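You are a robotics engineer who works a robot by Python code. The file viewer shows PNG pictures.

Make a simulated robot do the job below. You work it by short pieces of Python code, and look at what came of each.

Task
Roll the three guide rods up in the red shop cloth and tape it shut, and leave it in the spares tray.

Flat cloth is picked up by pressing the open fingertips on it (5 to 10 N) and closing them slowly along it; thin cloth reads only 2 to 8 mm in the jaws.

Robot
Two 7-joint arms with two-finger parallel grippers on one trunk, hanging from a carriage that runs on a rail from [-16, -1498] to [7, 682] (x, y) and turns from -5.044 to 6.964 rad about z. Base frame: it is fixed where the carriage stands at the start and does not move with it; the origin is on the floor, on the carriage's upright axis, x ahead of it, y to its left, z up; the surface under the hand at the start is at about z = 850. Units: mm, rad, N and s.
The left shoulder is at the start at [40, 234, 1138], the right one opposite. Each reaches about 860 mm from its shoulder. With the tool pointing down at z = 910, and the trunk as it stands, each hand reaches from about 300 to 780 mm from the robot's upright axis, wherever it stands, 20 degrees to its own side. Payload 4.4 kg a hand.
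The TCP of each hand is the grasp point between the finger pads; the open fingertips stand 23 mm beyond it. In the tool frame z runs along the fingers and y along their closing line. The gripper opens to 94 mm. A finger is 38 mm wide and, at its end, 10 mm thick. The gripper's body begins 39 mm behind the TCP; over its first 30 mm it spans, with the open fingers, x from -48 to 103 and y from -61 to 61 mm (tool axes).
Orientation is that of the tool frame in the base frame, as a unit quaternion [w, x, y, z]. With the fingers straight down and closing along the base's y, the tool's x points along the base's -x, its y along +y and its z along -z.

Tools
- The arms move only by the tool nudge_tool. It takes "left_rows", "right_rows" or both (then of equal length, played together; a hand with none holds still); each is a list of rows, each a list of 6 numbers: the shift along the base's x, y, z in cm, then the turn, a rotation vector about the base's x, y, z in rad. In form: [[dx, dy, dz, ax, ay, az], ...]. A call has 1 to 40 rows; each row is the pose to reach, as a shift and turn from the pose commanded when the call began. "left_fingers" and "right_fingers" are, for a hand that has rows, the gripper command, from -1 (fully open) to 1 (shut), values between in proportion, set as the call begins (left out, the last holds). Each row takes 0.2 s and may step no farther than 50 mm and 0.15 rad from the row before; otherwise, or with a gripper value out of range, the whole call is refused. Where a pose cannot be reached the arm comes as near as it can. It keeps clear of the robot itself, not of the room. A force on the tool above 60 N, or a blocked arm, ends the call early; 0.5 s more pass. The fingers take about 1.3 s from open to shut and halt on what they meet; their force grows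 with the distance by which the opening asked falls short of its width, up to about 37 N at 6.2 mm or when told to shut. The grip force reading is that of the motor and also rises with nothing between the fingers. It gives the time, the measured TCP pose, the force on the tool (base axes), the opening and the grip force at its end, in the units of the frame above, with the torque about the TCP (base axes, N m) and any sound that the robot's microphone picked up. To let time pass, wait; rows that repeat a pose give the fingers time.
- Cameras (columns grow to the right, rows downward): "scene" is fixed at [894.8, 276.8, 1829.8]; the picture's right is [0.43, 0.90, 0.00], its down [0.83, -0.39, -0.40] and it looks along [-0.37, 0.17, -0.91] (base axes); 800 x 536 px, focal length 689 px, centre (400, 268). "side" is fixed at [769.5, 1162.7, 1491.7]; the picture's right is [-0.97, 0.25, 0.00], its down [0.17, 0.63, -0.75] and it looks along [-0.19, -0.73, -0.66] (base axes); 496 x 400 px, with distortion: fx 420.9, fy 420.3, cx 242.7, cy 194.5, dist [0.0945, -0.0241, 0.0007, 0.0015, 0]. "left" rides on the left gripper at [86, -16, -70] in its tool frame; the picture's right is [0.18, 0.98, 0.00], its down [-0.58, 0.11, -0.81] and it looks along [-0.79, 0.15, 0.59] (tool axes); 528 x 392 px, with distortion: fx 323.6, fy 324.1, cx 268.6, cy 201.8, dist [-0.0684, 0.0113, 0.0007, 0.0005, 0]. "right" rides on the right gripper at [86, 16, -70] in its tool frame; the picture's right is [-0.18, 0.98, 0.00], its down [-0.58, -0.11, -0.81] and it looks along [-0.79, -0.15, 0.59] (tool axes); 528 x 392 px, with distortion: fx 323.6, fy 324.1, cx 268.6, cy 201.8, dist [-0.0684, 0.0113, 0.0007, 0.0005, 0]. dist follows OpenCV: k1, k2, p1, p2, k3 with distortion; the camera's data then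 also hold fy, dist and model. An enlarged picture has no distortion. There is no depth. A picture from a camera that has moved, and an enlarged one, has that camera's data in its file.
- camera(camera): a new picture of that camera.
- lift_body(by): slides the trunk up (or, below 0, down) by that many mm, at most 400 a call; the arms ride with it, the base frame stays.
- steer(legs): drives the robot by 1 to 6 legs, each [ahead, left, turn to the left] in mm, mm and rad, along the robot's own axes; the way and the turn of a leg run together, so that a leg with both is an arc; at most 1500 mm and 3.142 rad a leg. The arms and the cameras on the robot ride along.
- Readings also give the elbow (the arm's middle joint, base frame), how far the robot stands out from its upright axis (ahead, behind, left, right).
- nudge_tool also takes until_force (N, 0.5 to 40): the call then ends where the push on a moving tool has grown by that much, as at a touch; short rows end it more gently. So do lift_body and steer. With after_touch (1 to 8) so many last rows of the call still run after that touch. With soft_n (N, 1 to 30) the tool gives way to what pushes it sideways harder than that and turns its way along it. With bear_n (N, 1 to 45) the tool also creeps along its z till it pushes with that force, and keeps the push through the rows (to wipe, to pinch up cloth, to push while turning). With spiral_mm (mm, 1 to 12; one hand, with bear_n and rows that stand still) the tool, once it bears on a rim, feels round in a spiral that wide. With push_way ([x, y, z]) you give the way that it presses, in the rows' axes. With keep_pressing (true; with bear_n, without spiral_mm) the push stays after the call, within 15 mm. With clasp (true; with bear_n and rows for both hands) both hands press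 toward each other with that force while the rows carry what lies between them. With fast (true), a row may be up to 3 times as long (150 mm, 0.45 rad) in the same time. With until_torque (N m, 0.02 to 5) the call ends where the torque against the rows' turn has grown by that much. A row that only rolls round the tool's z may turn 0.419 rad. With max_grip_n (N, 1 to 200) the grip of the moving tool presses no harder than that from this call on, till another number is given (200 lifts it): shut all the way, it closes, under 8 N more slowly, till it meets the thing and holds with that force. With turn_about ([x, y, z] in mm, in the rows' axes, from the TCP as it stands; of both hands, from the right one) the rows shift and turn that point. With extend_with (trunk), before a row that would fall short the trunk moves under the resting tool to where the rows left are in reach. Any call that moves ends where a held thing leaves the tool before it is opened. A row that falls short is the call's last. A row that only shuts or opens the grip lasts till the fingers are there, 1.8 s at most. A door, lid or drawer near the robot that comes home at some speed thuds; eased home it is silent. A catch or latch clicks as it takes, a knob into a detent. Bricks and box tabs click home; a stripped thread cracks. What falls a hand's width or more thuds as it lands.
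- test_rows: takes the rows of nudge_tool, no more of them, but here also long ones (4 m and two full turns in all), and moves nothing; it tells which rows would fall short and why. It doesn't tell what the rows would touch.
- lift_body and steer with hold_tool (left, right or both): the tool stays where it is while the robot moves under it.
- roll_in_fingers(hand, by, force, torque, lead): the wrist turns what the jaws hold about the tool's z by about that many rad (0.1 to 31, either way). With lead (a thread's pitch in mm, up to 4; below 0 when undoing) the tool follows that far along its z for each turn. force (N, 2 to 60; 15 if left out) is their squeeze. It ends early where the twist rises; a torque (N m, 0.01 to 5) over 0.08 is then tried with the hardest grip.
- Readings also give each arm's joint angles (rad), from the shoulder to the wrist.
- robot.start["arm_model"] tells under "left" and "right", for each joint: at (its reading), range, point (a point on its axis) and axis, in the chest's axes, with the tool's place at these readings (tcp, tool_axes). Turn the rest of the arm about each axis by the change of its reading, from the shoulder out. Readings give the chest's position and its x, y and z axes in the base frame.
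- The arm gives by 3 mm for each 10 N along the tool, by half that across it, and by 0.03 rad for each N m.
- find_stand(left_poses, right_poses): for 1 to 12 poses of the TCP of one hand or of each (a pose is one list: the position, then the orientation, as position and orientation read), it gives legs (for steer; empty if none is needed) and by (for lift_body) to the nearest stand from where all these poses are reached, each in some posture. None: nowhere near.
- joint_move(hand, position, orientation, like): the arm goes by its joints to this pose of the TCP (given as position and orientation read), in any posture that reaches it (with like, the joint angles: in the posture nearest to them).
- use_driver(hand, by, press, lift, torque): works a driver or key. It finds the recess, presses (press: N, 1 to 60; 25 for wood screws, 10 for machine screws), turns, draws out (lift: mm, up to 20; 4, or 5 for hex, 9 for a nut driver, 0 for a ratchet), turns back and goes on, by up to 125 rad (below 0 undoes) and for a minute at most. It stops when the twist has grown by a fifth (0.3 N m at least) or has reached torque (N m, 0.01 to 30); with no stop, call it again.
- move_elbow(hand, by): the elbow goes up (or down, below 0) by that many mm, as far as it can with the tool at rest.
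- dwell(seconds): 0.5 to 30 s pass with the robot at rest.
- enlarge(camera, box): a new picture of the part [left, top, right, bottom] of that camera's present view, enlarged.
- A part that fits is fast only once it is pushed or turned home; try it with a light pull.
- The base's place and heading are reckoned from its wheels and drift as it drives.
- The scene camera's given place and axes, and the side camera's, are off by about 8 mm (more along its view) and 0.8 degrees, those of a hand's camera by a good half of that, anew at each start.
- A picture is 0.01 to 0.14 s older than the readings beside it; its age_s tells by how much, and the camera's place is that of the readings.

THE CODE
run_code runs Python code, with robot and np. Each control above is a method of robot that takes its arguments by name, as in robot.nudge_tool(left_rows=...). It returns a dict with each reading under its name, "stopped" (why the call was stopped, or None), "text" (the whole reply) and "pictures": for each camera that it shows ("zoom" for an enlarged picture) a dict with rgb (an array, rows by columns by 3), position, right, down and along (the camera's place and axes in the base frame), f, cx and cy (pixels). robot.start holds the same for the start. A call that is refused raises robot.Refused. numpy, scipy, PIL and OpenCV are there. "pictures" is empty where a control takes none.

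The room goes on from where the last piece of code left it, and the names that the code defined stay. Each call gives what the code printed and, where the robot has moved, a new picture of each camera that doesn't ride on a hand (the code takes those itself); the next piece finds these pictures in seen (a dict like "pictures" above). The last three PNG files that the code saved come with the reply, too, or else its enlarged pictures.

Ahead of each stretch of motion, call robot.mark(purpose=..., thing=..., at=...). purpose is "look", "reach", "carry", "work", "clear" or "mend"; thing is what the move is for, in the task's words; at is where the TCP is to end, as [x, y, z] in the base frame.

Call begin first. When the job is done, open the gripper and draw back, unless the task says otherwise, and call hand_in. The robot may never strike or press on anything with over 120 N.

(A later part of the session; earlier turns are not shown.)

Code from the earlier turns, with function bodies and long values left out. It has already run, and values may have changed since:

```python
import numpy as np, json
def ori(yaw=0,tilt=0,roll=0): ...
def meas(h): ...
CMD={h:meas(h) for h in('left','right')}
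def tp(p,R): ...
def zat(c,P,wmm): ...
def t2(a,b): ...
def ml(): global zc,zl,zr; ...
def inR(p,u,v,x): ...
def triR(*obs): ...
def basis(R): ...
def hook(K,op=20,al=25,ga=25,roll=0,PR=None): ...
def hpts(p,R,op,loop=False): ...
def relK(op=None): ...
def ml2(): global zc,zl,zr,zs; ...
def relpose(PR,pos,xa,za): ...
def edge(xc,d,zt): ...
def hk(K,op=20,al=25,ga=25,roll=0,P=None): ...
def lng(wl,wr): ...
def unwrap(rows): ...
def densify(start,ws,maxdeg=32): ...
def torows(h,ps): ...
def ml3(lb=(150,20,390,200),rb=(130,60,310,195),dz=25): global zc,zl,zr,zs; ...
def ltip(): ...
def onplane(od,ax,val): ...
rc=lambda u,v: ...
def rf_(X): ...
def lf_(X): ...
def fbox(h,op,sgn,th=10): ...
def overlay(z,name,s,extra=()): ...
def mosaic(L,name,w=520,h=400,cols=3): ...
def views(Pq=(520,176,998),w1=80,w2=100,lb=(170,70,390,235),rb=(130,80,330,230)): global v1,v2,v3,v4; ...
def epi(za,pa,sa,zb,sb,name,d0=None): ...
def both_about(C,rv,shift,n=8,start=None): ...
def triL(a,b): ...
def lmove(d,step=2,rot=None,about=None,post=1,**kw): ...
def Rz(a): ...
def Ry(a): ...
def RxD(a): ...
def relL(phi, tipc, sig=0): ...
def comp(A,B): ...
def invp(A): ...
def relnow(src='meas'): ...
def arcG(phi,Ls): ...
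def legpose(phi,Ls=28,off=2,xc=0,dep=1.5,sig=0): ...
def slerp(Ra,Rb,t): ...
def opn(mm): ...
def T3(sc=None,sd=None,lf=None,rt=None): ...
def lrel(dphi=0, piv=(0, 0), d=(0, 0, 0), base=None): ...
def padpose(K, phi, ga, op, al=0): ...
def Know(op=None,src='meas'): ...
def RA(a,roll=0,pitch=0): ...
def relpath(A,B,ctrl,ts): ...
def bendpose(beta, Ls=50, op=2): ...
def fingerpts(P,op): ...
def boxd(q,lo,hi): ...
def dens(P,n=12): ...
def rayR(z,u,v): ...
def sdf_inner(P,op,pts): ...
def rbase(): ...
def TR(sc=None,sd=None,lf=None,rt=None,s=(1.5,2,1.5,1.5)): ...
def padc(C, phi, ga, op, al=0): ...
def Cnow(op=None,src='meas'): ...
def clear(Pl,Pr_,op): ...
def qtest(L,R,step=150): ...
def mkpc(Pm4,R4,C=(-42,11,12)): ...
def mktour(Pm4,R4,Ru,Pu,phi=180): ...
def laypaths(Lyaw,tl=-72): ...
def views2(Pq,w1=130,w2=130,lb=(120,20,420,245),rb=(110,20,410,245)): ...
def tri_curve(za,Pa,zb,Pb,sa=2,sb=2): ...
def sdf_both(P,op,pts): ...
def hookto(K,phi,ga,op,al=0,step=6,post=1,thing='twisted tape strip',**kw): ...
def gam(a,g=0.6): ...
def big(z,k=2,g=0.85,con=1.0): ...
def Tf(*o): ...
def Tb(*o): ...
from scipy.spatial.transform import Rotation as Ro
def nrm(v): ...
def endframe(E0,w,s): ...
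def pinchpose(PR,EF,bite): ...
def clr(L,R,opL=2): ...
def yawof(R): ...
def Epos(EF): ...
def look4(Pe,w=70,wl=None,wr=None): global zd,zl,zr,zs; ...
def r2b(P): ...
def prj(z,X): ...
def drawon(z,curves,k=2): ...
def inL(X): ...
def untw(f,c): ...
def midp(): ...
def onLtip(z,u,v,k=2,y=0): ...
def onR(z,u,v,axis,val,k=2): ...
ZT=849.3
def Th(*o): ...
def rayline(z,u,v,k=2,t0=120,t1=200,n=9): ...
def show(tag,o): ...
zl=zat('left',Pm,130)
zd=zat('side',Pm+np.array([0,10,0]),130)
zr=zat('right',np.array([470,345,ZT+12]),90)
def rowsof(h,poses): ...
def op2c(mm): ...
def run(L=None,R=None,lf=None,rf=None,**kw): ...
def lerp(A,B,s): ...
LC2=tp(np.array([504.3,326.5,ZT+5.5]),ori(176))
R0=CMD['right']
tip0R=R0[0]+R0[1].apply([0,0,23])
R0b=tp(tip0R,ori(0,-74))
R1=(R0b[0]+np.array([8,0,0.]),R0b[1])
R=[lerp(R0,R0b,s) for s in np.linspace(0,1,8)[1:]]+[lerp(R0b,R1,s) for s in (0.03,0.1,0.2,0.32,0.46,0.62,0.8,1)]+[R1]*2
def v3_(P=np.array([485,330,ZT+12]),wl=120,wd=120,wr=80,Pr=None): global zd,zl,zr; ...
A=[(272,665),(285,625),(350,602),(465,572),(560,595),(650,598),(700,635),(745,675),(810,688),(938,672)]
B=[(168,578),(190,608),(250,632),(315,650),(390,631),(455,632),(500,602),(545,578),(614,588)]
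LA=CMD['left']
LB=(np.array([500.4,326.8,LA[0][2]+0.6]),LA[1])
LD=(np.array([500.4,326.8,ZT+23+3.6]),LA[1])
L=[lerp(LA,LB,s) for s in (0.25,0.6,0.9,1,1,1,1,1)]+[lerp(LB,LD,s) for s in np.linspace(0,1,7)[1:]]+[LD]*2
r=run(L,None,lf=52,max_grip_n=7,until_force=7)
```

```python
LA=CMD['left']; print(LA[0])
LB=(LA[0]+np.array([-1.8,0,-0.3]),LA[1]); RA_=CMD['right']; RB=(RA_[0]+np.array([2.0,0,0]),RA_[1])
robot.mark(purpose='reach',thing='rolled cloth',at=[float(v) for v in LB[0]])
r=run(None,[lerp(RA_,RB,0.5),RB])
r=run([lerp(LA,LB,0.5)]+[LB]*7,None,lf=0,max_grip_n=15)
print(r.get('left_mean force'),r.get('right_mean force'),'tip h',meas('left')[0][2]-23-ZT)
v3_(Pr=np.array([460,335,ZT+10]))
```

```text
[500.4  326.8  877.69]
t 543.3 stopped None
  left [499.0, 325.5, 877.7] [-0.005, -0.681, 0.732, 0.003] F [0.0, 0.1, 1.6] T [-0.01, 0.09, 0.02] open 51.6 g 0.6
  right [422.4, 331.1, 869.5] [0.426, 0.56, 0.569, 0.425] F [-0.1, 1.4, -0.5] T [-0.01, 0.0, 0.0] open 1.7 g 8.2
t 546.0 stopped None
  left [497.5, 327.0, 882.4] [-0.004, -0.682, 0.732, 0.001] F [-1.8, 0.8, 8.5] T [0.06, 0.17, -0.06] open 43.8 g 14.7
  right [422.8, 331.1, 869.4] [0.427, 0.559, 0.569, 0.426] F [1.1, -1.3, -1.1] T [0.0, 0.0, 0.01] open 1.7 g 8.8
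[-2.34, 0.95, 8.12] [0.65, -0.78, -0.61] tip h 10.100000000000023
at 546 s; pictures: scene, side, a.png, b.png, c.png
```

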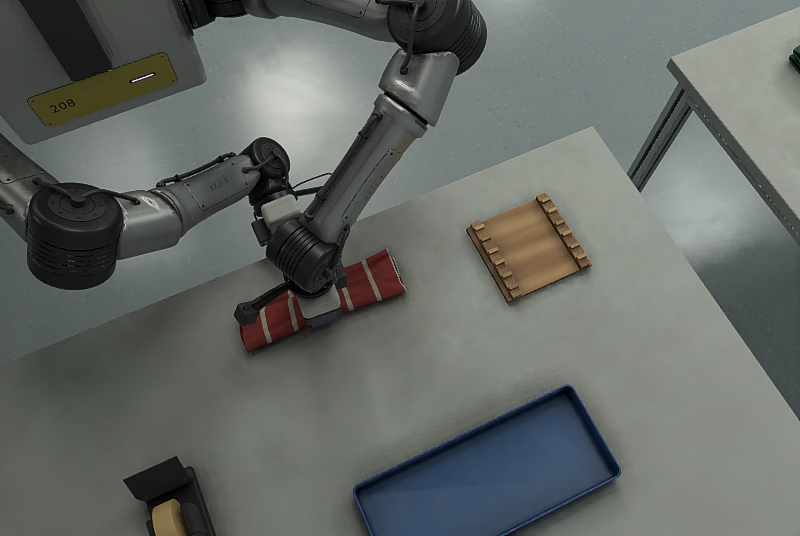

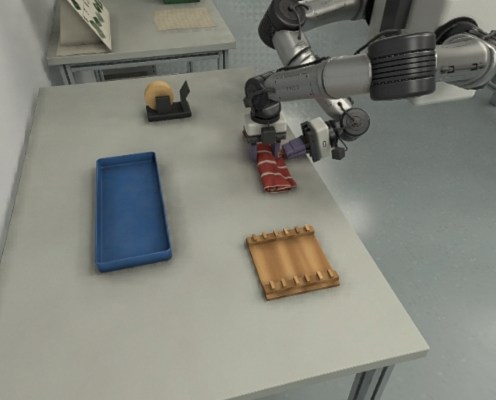

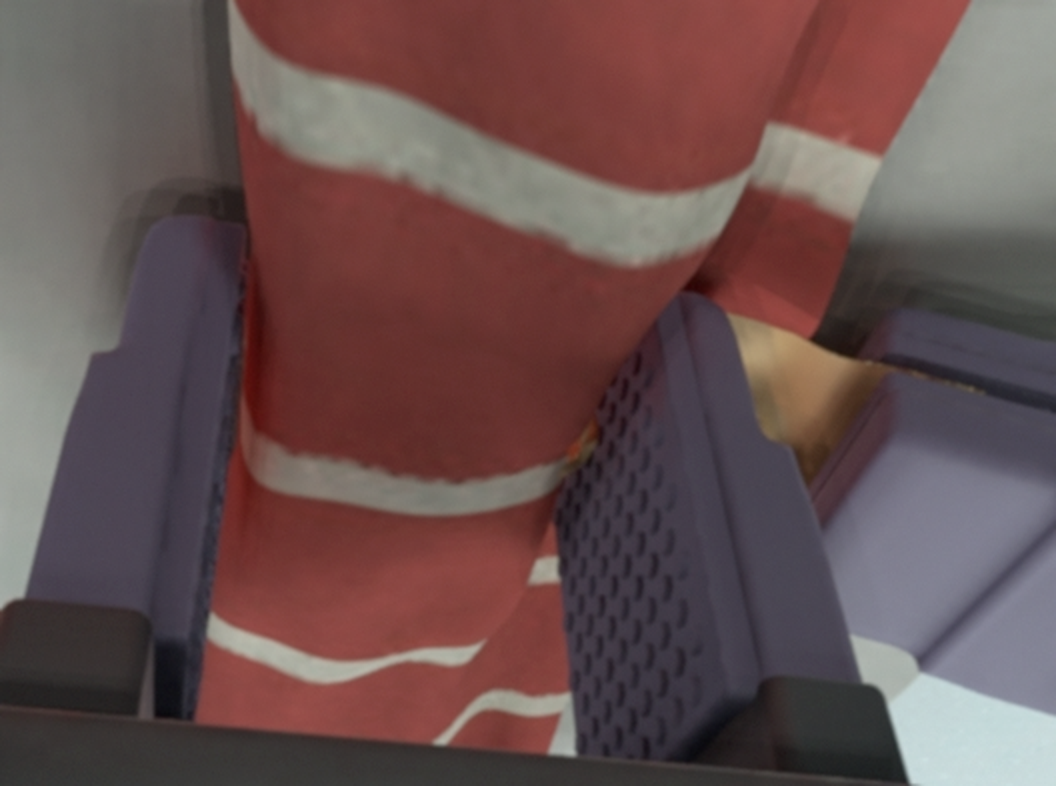

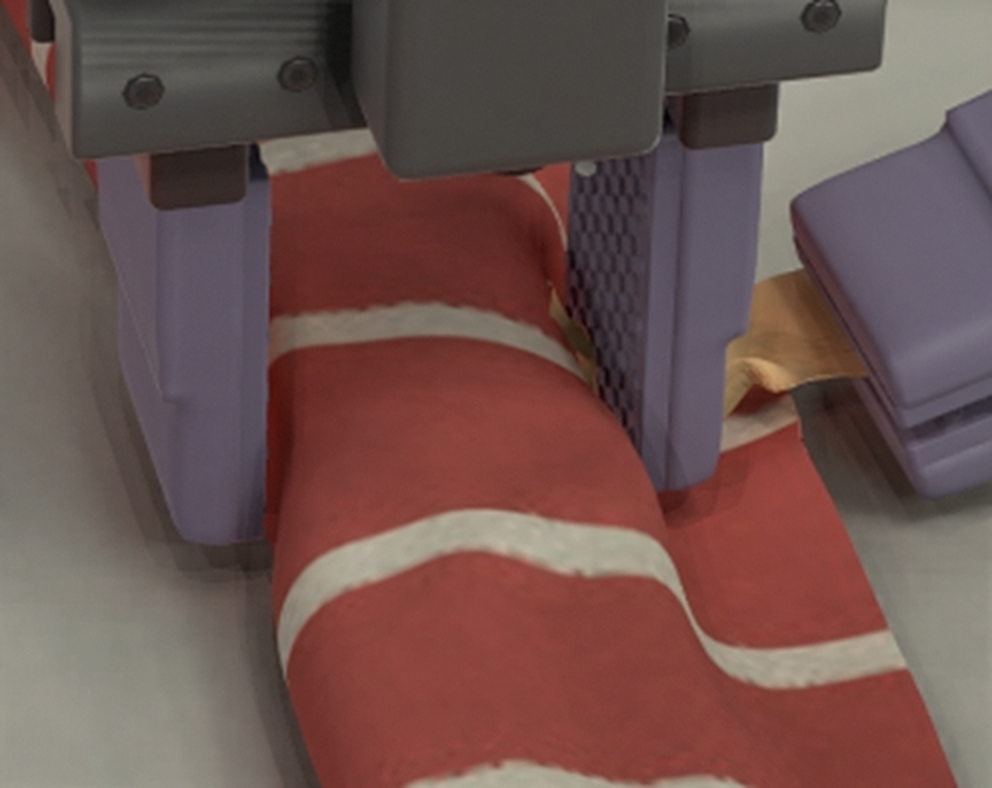

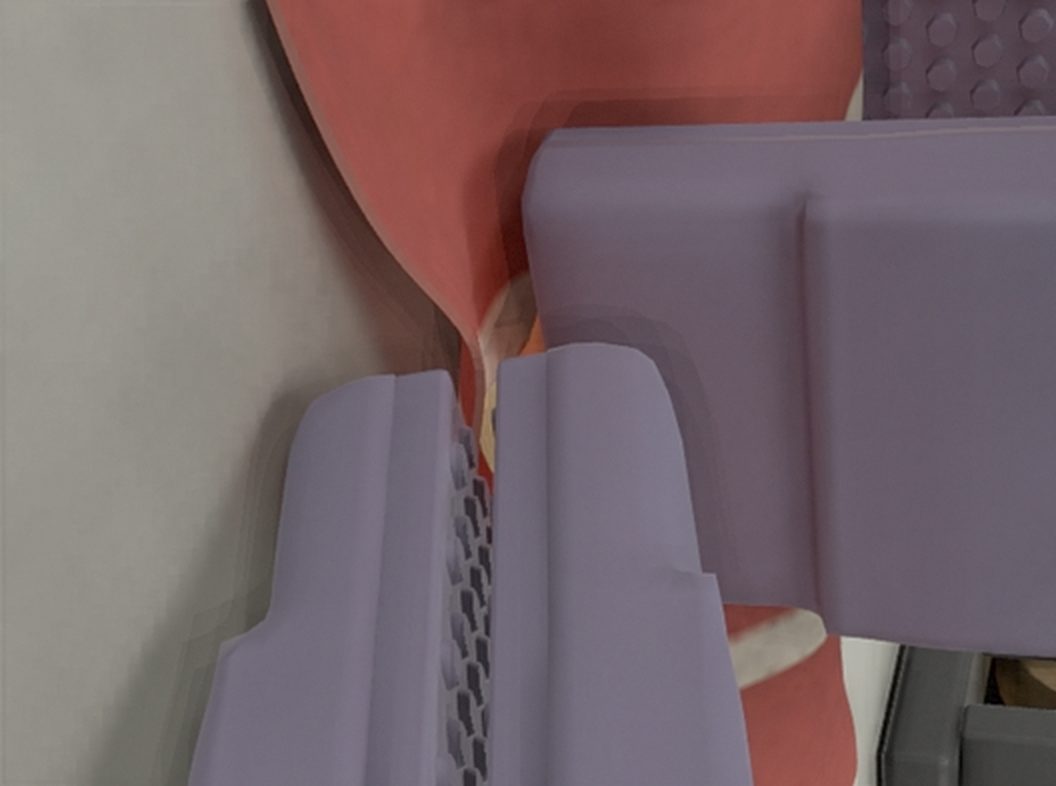

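```python
LA=CMD['left']; LB=(LA[0]+np.array([0,0,-1.0]),LA[1]); RA_=CMD['right']; RB=(RA_[0]+np.array([1.0,0,0]),RA_[1])
robot.mark(purpose='mend',thing='shallow grip on the rolled cloth',at=[float(v) for v in LB[0]])
r=run([LA]*3+[lerp(LA,LB,0.5),LB,LB,LB],[RA_,RA_,RB,RB,RB,RB,RB],lf=49.5)
print(r.get('left_mean force'),r.get('right_mean force'),'tip h',meas('left')[0][2]-23-ZT)
v3_(Pr=np.array([460,335,ZT+10]))
```

```text
t 548.4 stopped None
  left [497.8, 327.9, 878.1] [-0.004, -0.679, 0.734, -0.001] F [-0.2, 0.0, 3.5] T [0.03, 0.1, -0.01] open 49.4 g 0.8
  right [423.3, 332.3, 870.6] [0.426, 0.56, 0.569, 0.425] F [-0.5, -1.0, -0.4] T [-0.01, 0.0, 0.01] open 1.8 g 8.1
[-0.38, 0.9, 4.29] [-0.74, -0.9, -0.31] tip h 5.800000000000068
at 548 s; pictures: scene, side, a.png, b.png, c.png
```

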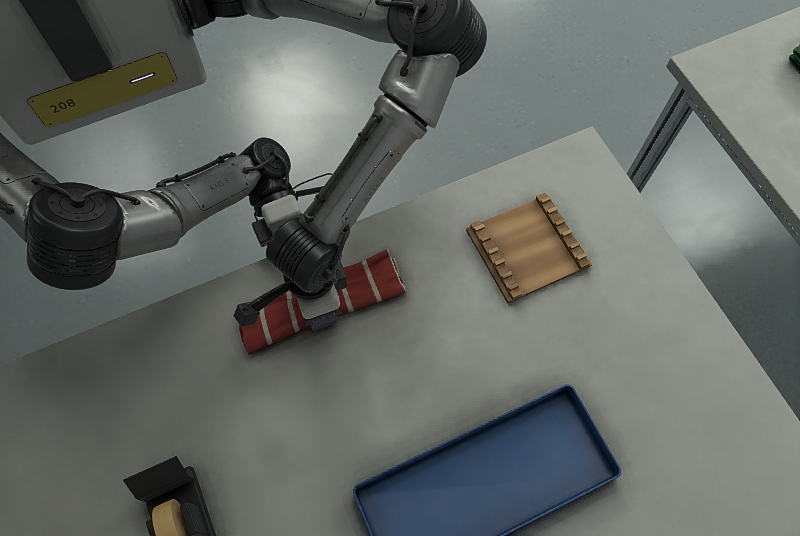

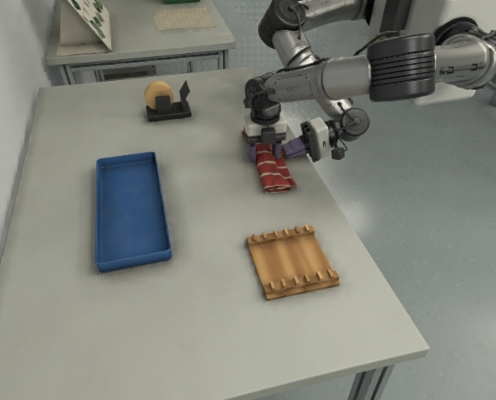

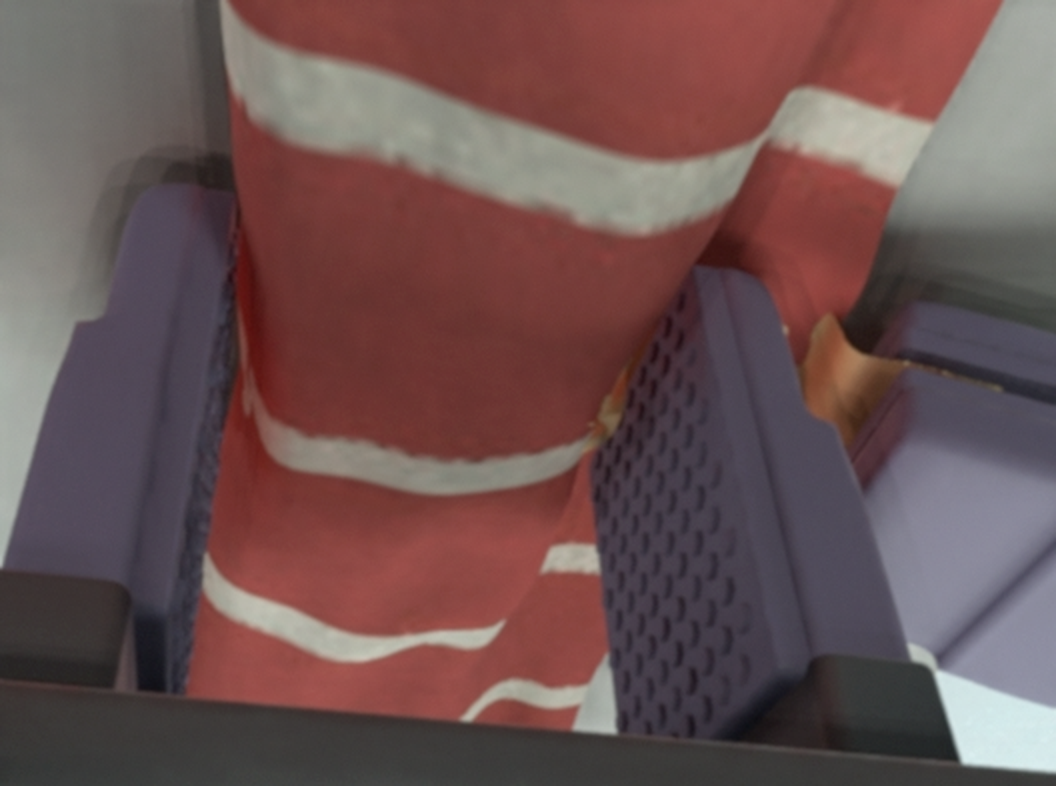

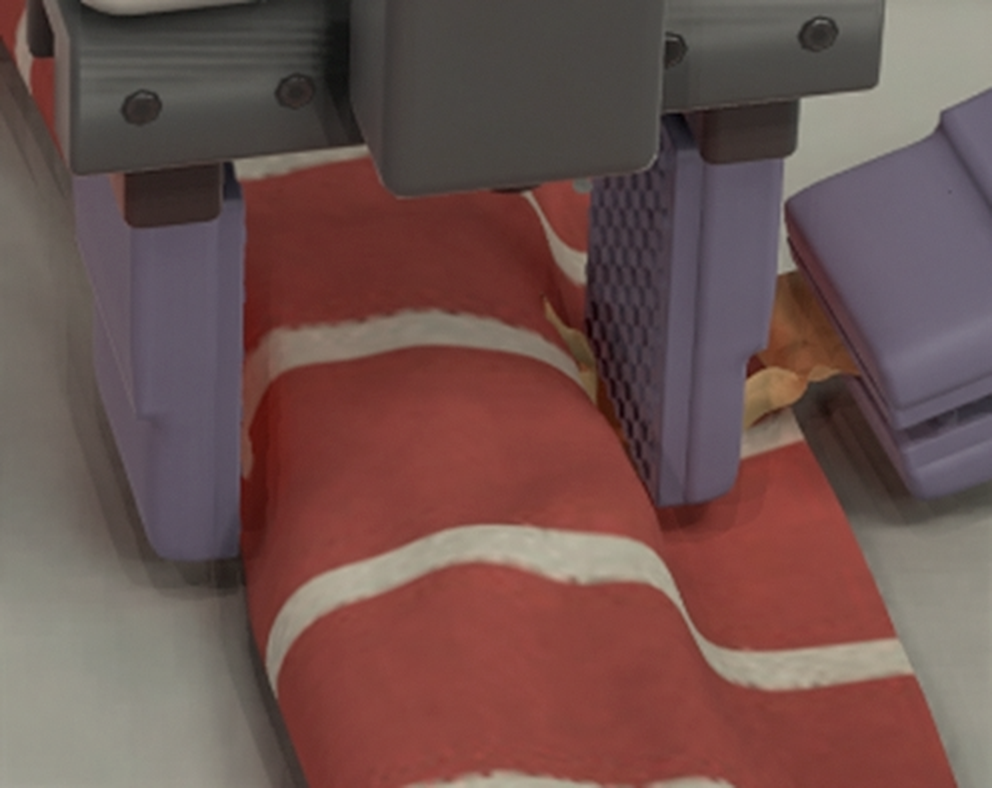

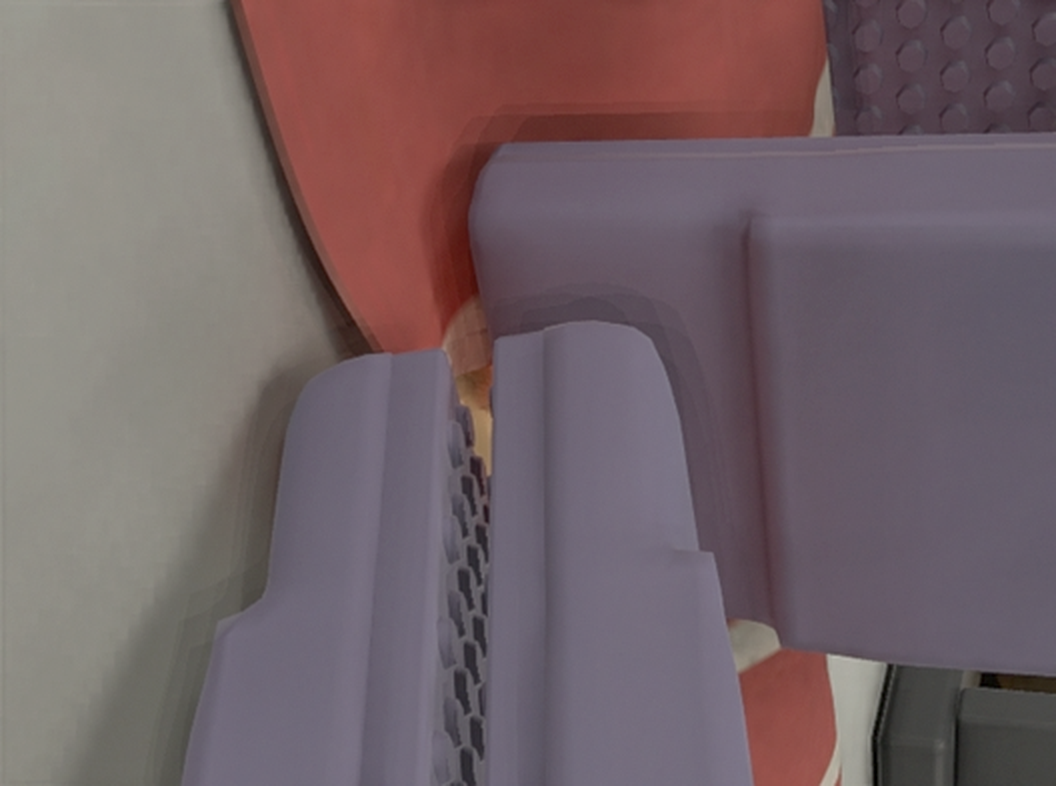

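```python
LA=CMD['left']; RA_=CMD['right']; RB=(RA_[0]+np.array([0.5,0,0]),RA_[1])
r=run([LA]*7,None,lf=0,max_grip_n=7.5)
print(r.get('left_mean force'),r.get('right_mean force'),'tip h',meas('left')[0][2]-23-ZT)
v3_(Pr=np.array([460,335,ZT+10]))
```

```text
t 550.8 stopped None
  left [497.8, 328.1, 878.5] [-0.003, -0.681, 0.732, 0.002] F [-3.0, 0.7, 3.7] T [-0.04, 0.11, -0.03] open 45.2 g 6.9
  right [423.8, 332.2, 870.7] [0.427, 0.559, 0.569, 0.426] F [-1.2, -1.0, -0.1] T [-0.03, -0.02, 0.0] open 1.7 g 8.0
[-0.05, 0.26, 3.66] [-0.19, -0.45, -0.28] tip h 6.2000000000000455
at 551 s; pictures: scene, side, a.png, b.png, c.png
```

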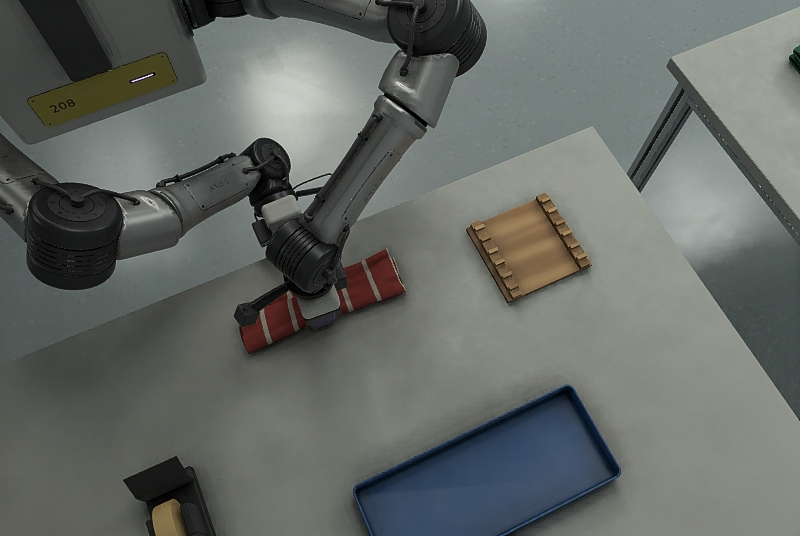

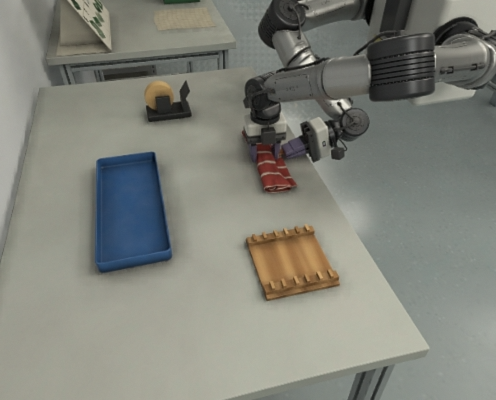

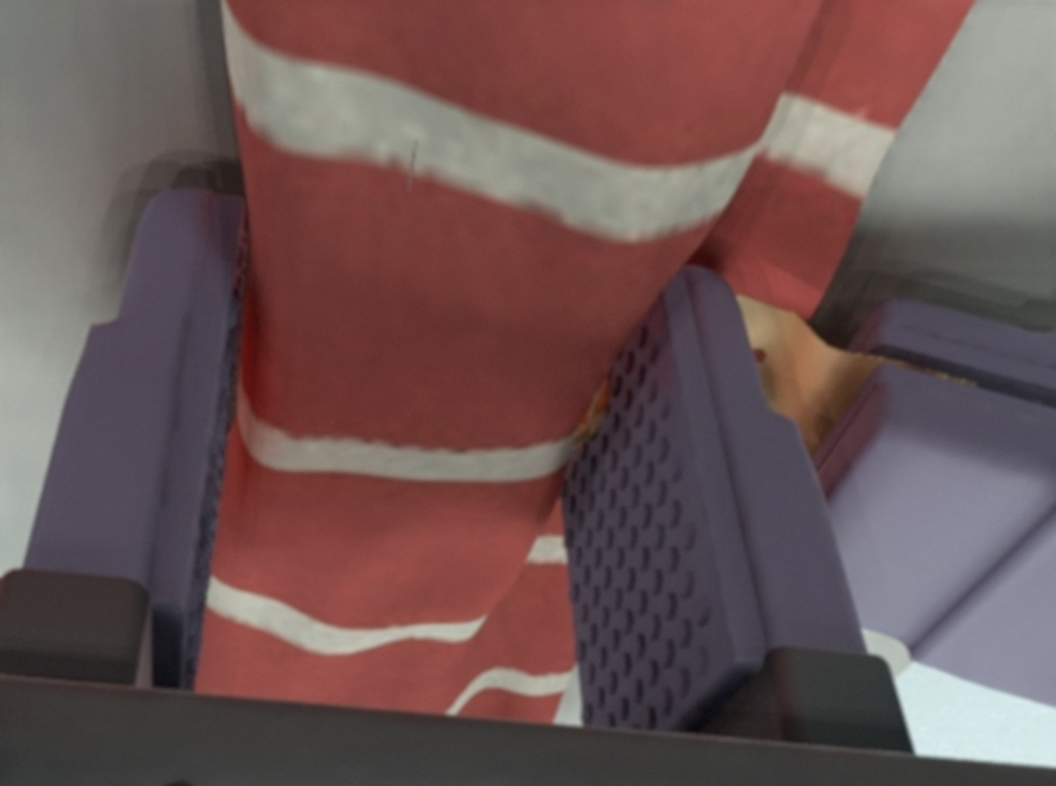

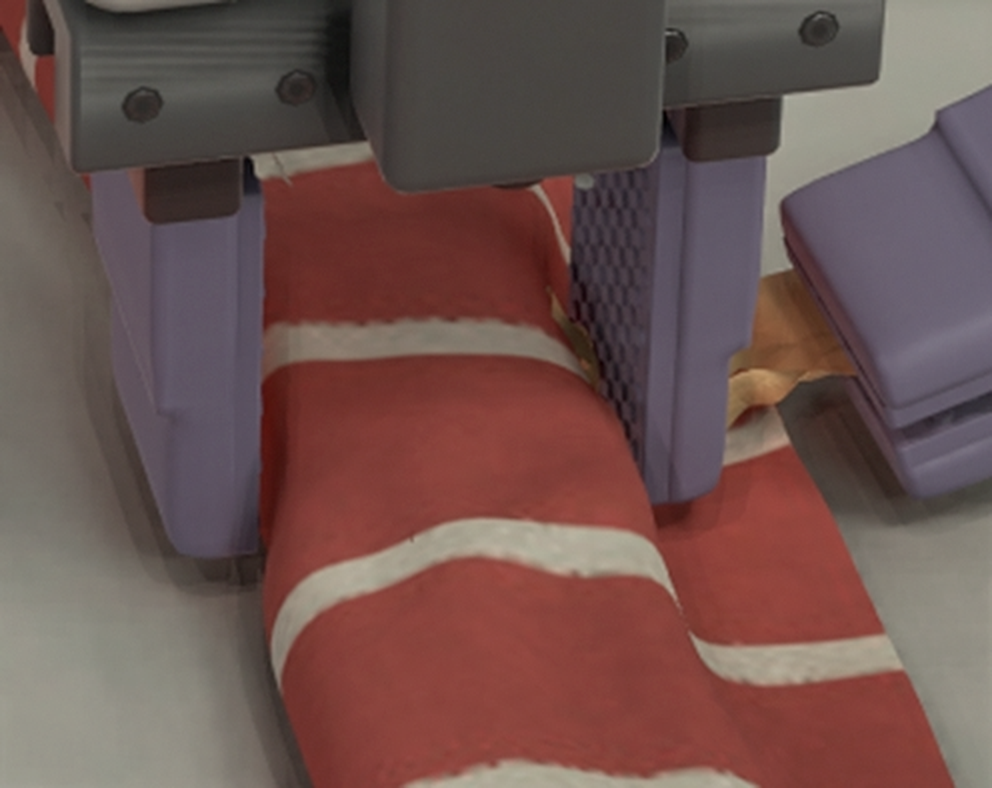

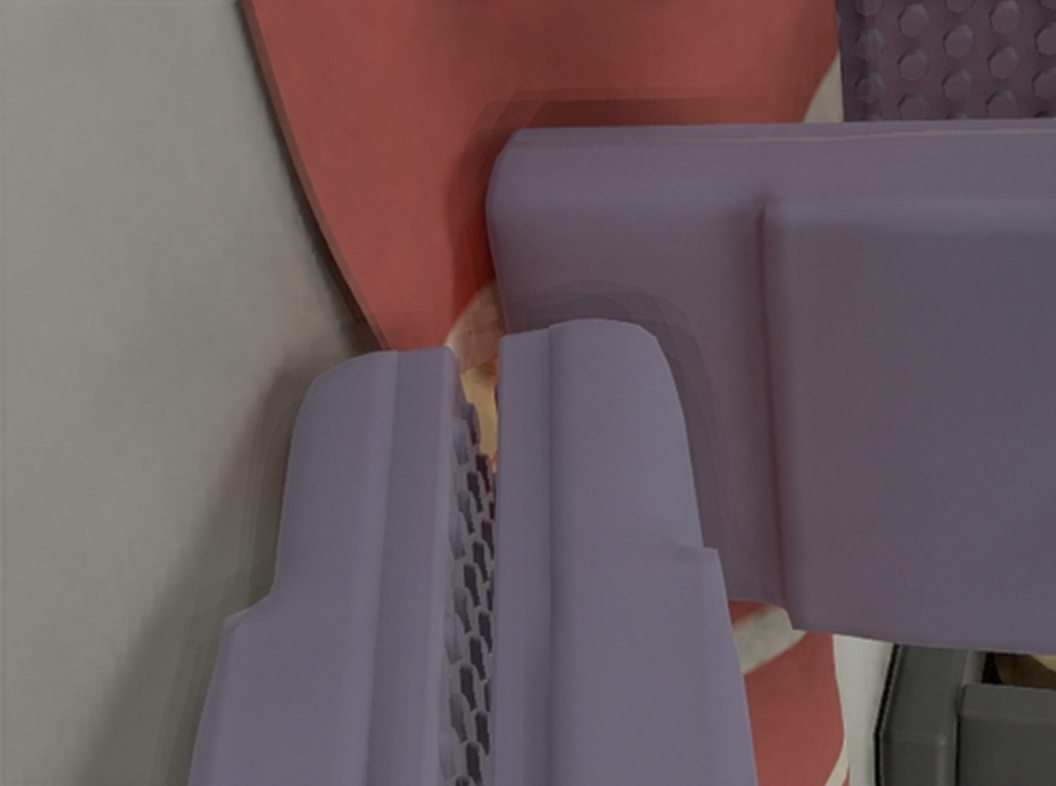

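```python
r=run([LA]*5,None,lf=0,max_grip_n=14)
print(r.get('left_mean force'),r.get('right_mean force'),'tip h',meas('left')[0][2]-23-ZT)
v3_(Pr=np.array([460,335,ZT+10]))
```

```text
t 556.5 stopped None
  left [496.7, 326.4, 879.5] [-0.005, -0.681, 0.732, 0.003] F [-1.1, 0.2, 6.2] T [0.04, 0.16, -0.02] open 44.1 g 10.8
  right [423.3, 332.2, 869.8] [0.427, 0.559, 0.569, 0.426] F [0.1, -0.7, -0.6] T [-0.01, 0.02, -0.01] open 1.7 g 7.9
[-0.32, 0.33, 5.28] [0.04, -0.3, -0.52] tip h 7.2000000000000455
at 557 s; pictures: scene, side, a.png, b.png, c.png
```

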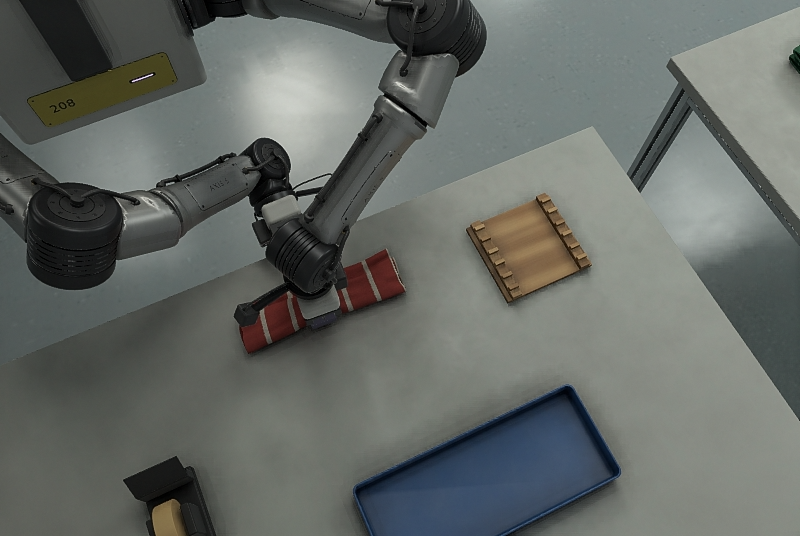

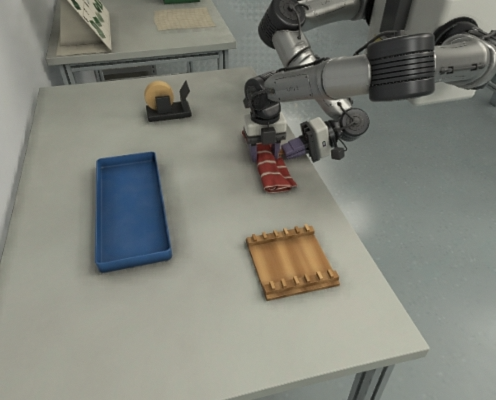

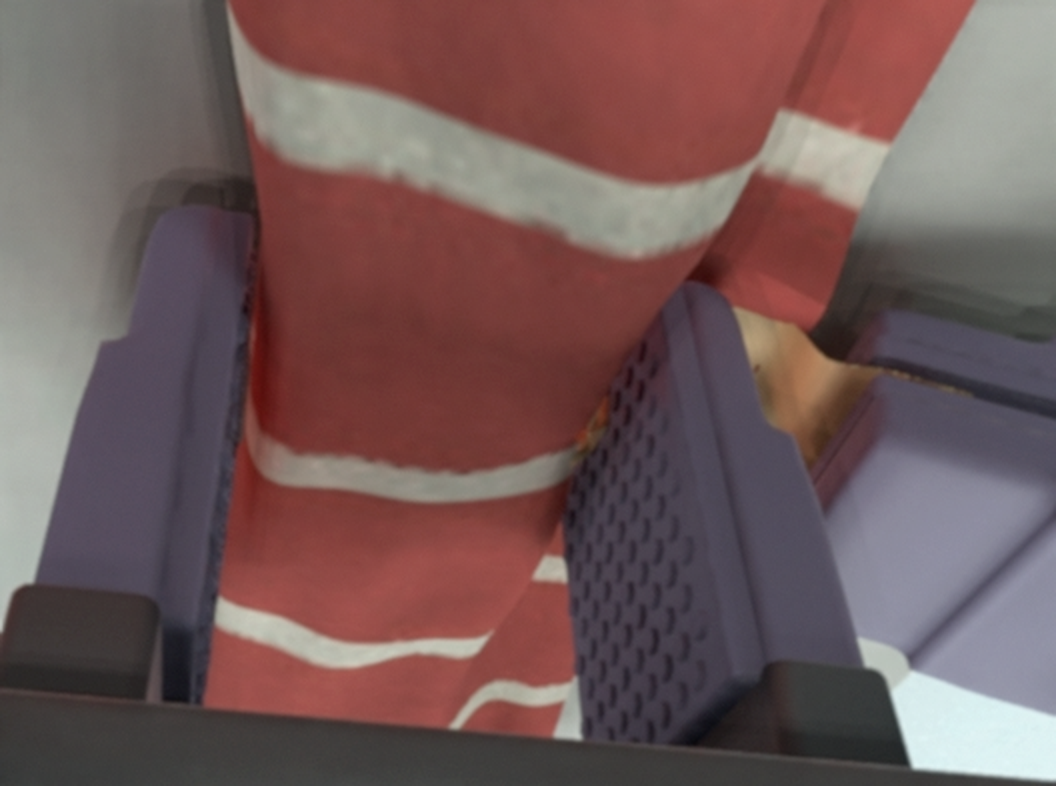

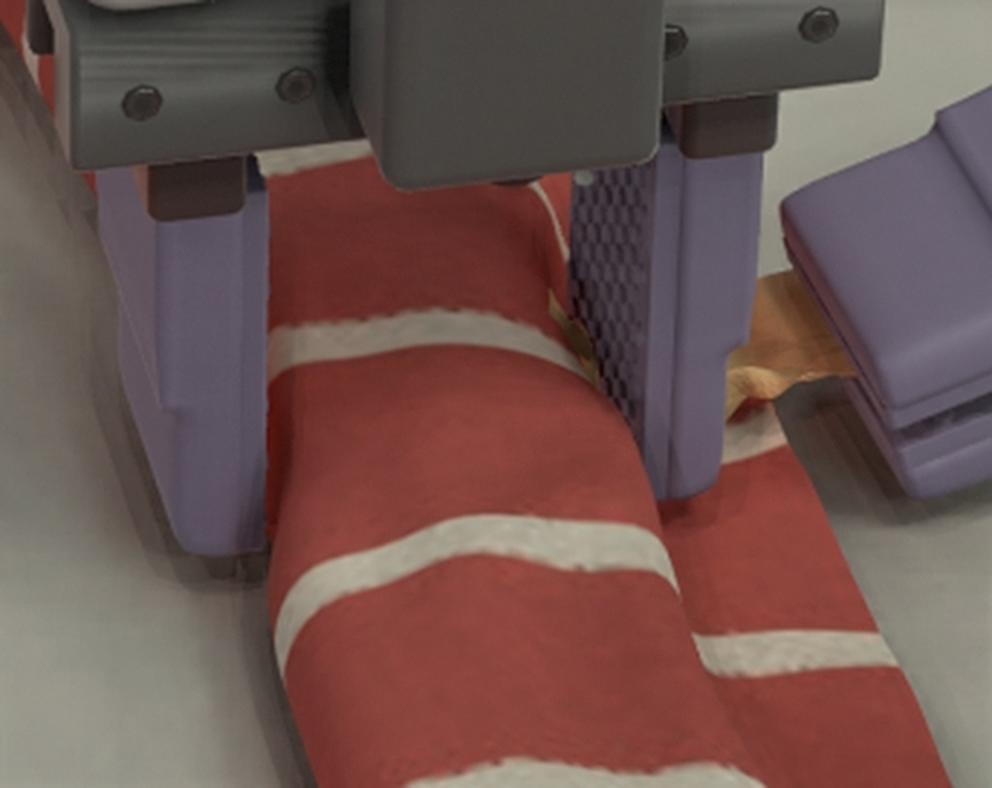

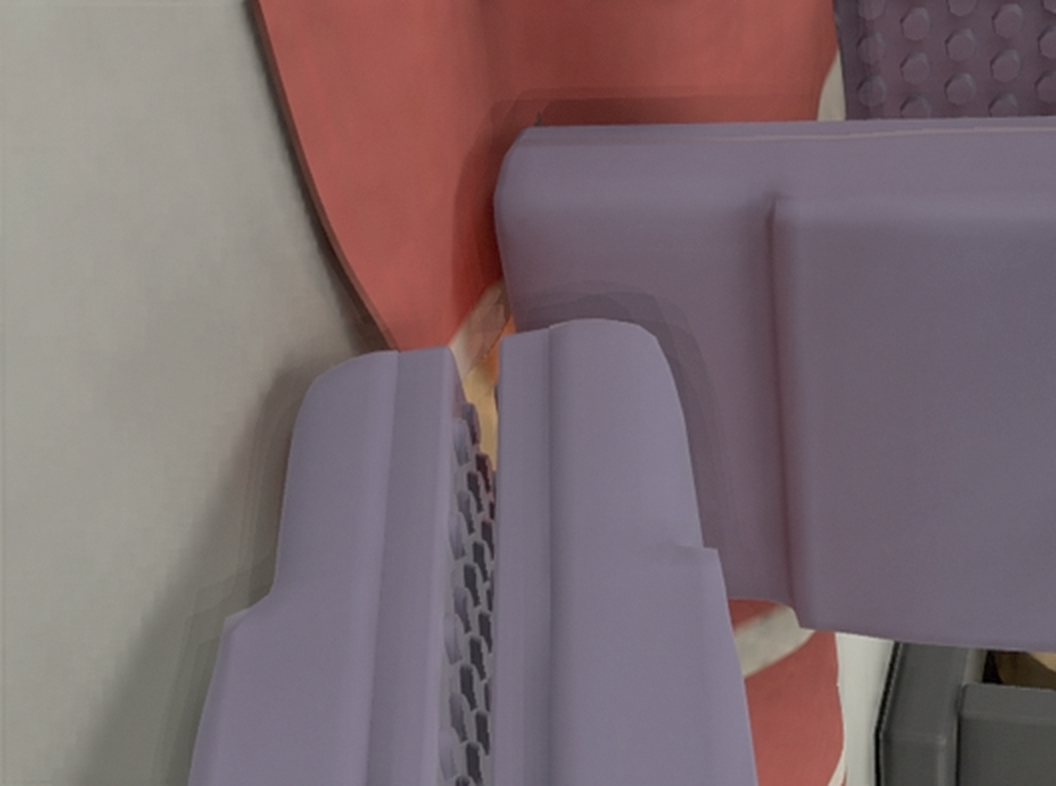

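```python
Ct=np.array([0,-14.3,21.5]); Pt=np.array([0,22,23.])
Lg=(CMD['left'][0].copy(),CMD['left'][1]); axr=-Lg[1].as_matrix()[:,0]
pm,Rm=meas('left'); Cm=pm+Rm.apply(Ct); Cc=Lg[0]+Lg[1].apply(Ct)
print('C meas',Cm-[0,0,ZT],'cmd',Cc-[0,0,ZT],axr)
def LP_(dx,hC,th):
    R=Ro.from_rotvec(axr*np.radians(th))*Lg[1]
    C=np.array([Cc[0]+dx,Cc[1],ZT+hC]); return (C-R.apply(Ct),R)
def exitR():
    p,R=meas('right'); return p+R.apply([-7.5,0,23])
print('pad edge',pm+Rm.apply(Pt)-[0,0,ZT],'exit',exitR()-[0,0,ZT],np.linalg.norm((pm+Rm.apply(Pt)-exitR())[[0,2]]))
L1=LP_(0,12,15); print(L1[0]+L1[1].apply(Pt)-[0,0,ZT], L1[0]+L1[1].apply([0,-32,23])-[0,0,ZT])
RA_=CMD['right']; RB=(RA_[0]+np.array([1.5,0,1.5]),RA_[1])
ss=[0.04,0.12,0.22,0.34,0.46,0.58,0.7,0.82,0.92,1,1,1,1]
h0=Cc[2]-ZT
robot.mark(purpose='work',thing='tip the roll up to tape its seam',at=[float(v) for v in L1[0]])
r=run([LP_(0,h0+(12-h0)*s,15*s) for s in ss],[lerp(RA_,RB,s) for s in ss])
print(r.get('left_mean force'),r.get('right_mean force'))
v3_(Pr=np.array([465,335,ZT+12]))
```

```text
C meas [510.72 325.32   8.54] cmd [512.87 325.8    5.59] [0.07 1.   0.  ]
pad edge [474.5  327.93   7.45] exit [445.51 324.87  14.31] 29.788900237748653
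[477.5  328.28  19.95] [529.53 324.64   5.97]
t 559.9 stopped None
  left [504.6, 325.2, 889.1] [-0.091, -0.675, 0.725, 0.096] F [1.8, 0.4, 5.2] T [0.04, -0.01, 0.04] open 15.9 g 2.0
  right [425.1, 331.7, 872.0] [0.427, 0.559, 0.569, 0.426] F [-0.1, -0.2, -0.2] T [-0.02, 0.02, 0.01] open 1.7 g 7.9
[1.9, -0.03, 3.96] [0.0, 0.0, 0.39]
at 560 s; pictures: scene, side, a.png, b.png, c.png
```

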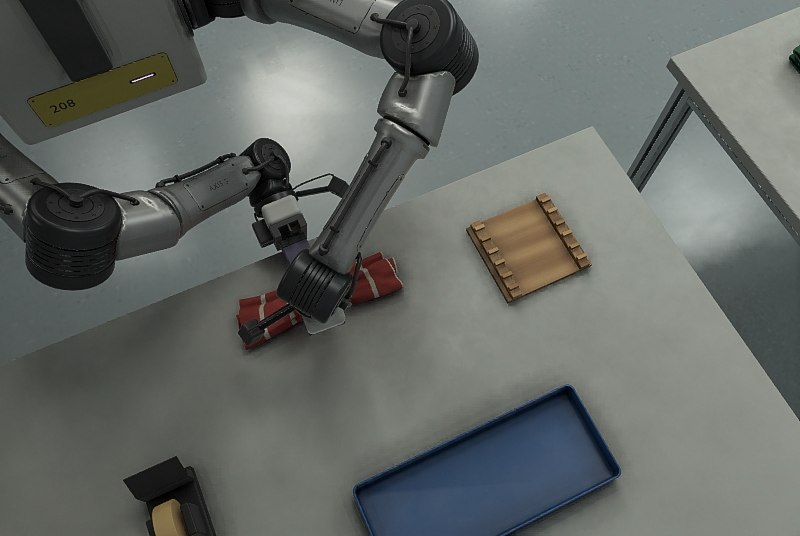

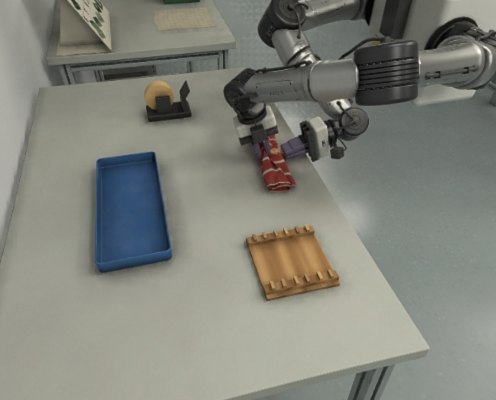

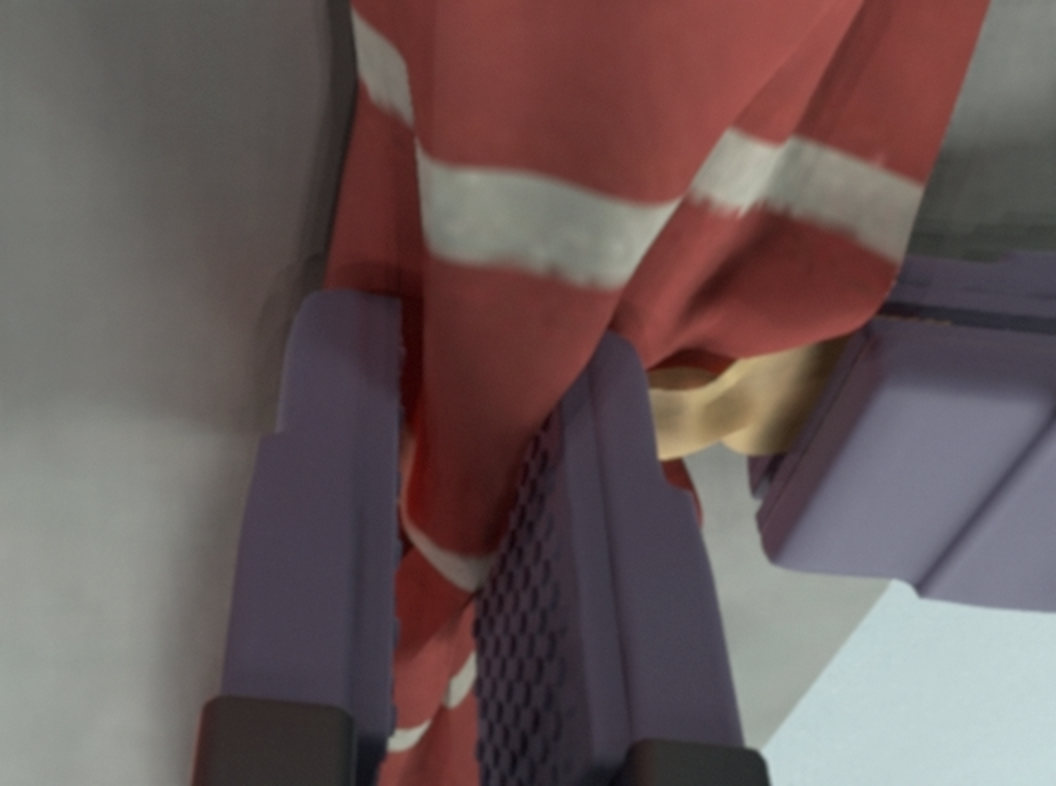

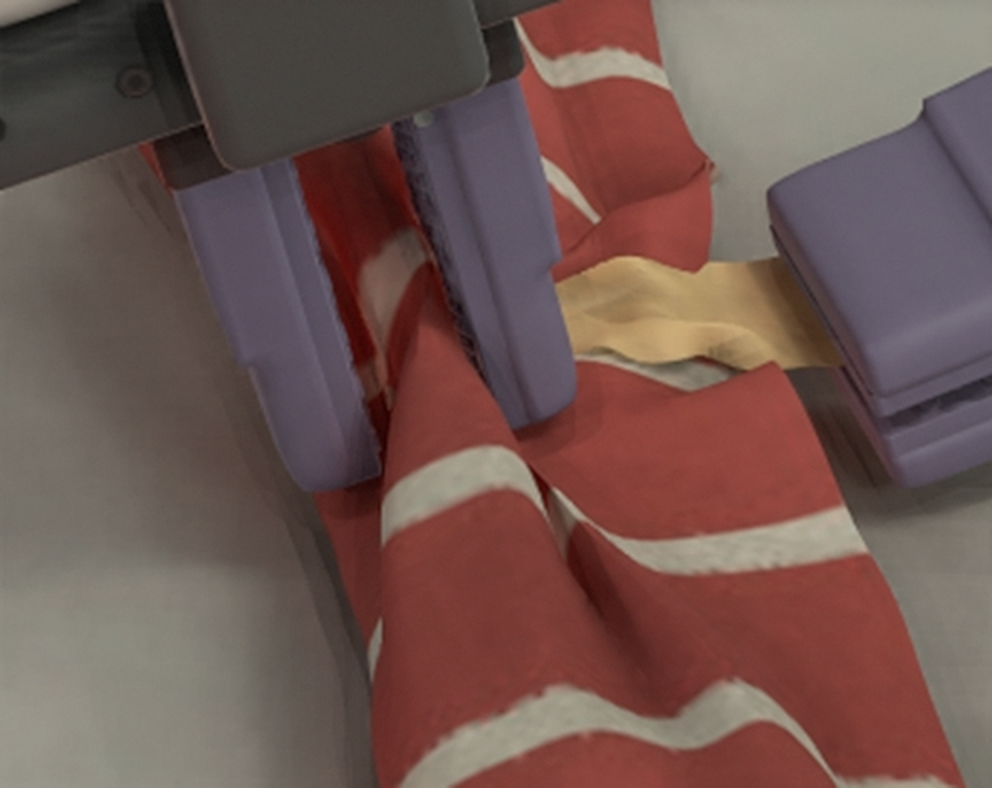

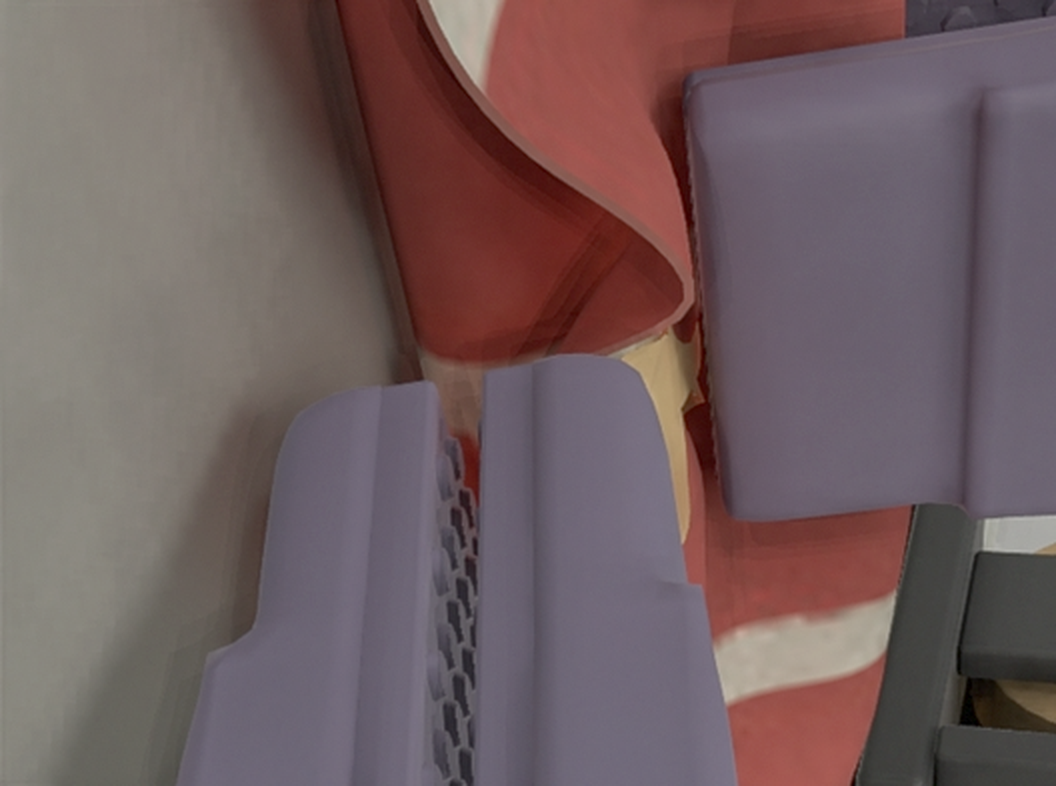

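```python
LA=CMD['left']
LB=LP_(-1,24,12); LB2=LP_(-3,32,5)
robot.mark(purpose='mend',thing='pleat in the rolled cloth',at=[float(v) for v in LB2[0]])
r=run([lerp(LA,LB,0.35)],None)
LA=CMD['left']
r=run([lerp(LA,LB,0.4),lerp(LA,LB,0.8),lerp(LB,LB2,0.25),lerp(LB,LB2,0.6),lerp(LB,LB2,0.9),LB2,LB2],None,lf=70)
print(r.get('left_mean force'),r.get('right_mean force'))
v3_(np.array([490,335,ZT+14]),150,170,100,Pr=np.array([470,335,ZT+12]))
```

```text
t 561.0 stopped None
  left [501.9, 325.8, 891.4] [-0.085, -0.677, 0.725, 0.091] F [0.3, -0.6, 1.8] T [0.01, 0.02, 0.09] open 3.5 g 30.3
  right [425.4, 331.9, 872.2] [0.426, 0.559, 0.569, 0.427] F [0.8, 1.0, -0.7] T [0.02, -0.03, 0.08] open 1.7 g 8.3
t 562.5 stopped None
  left [495.8, 326.5, 904.8] [-0.033, -0.682, 0.73, 0.036] F [-0.7, -0.3, 0.0] T [0.01, -0.03, 0.01] open 69.8 g 0.1
  right [424.5, 332.2, 871.5] [0.426, 0.559, 0.57, 0.426] F [-0.5, -0.4, 0.1] T [0.01, 0.02, -0.03] open 1.7 g 8.1
None None
at 563 s; pictures: scene, side, a.png, b.png, c.png
```

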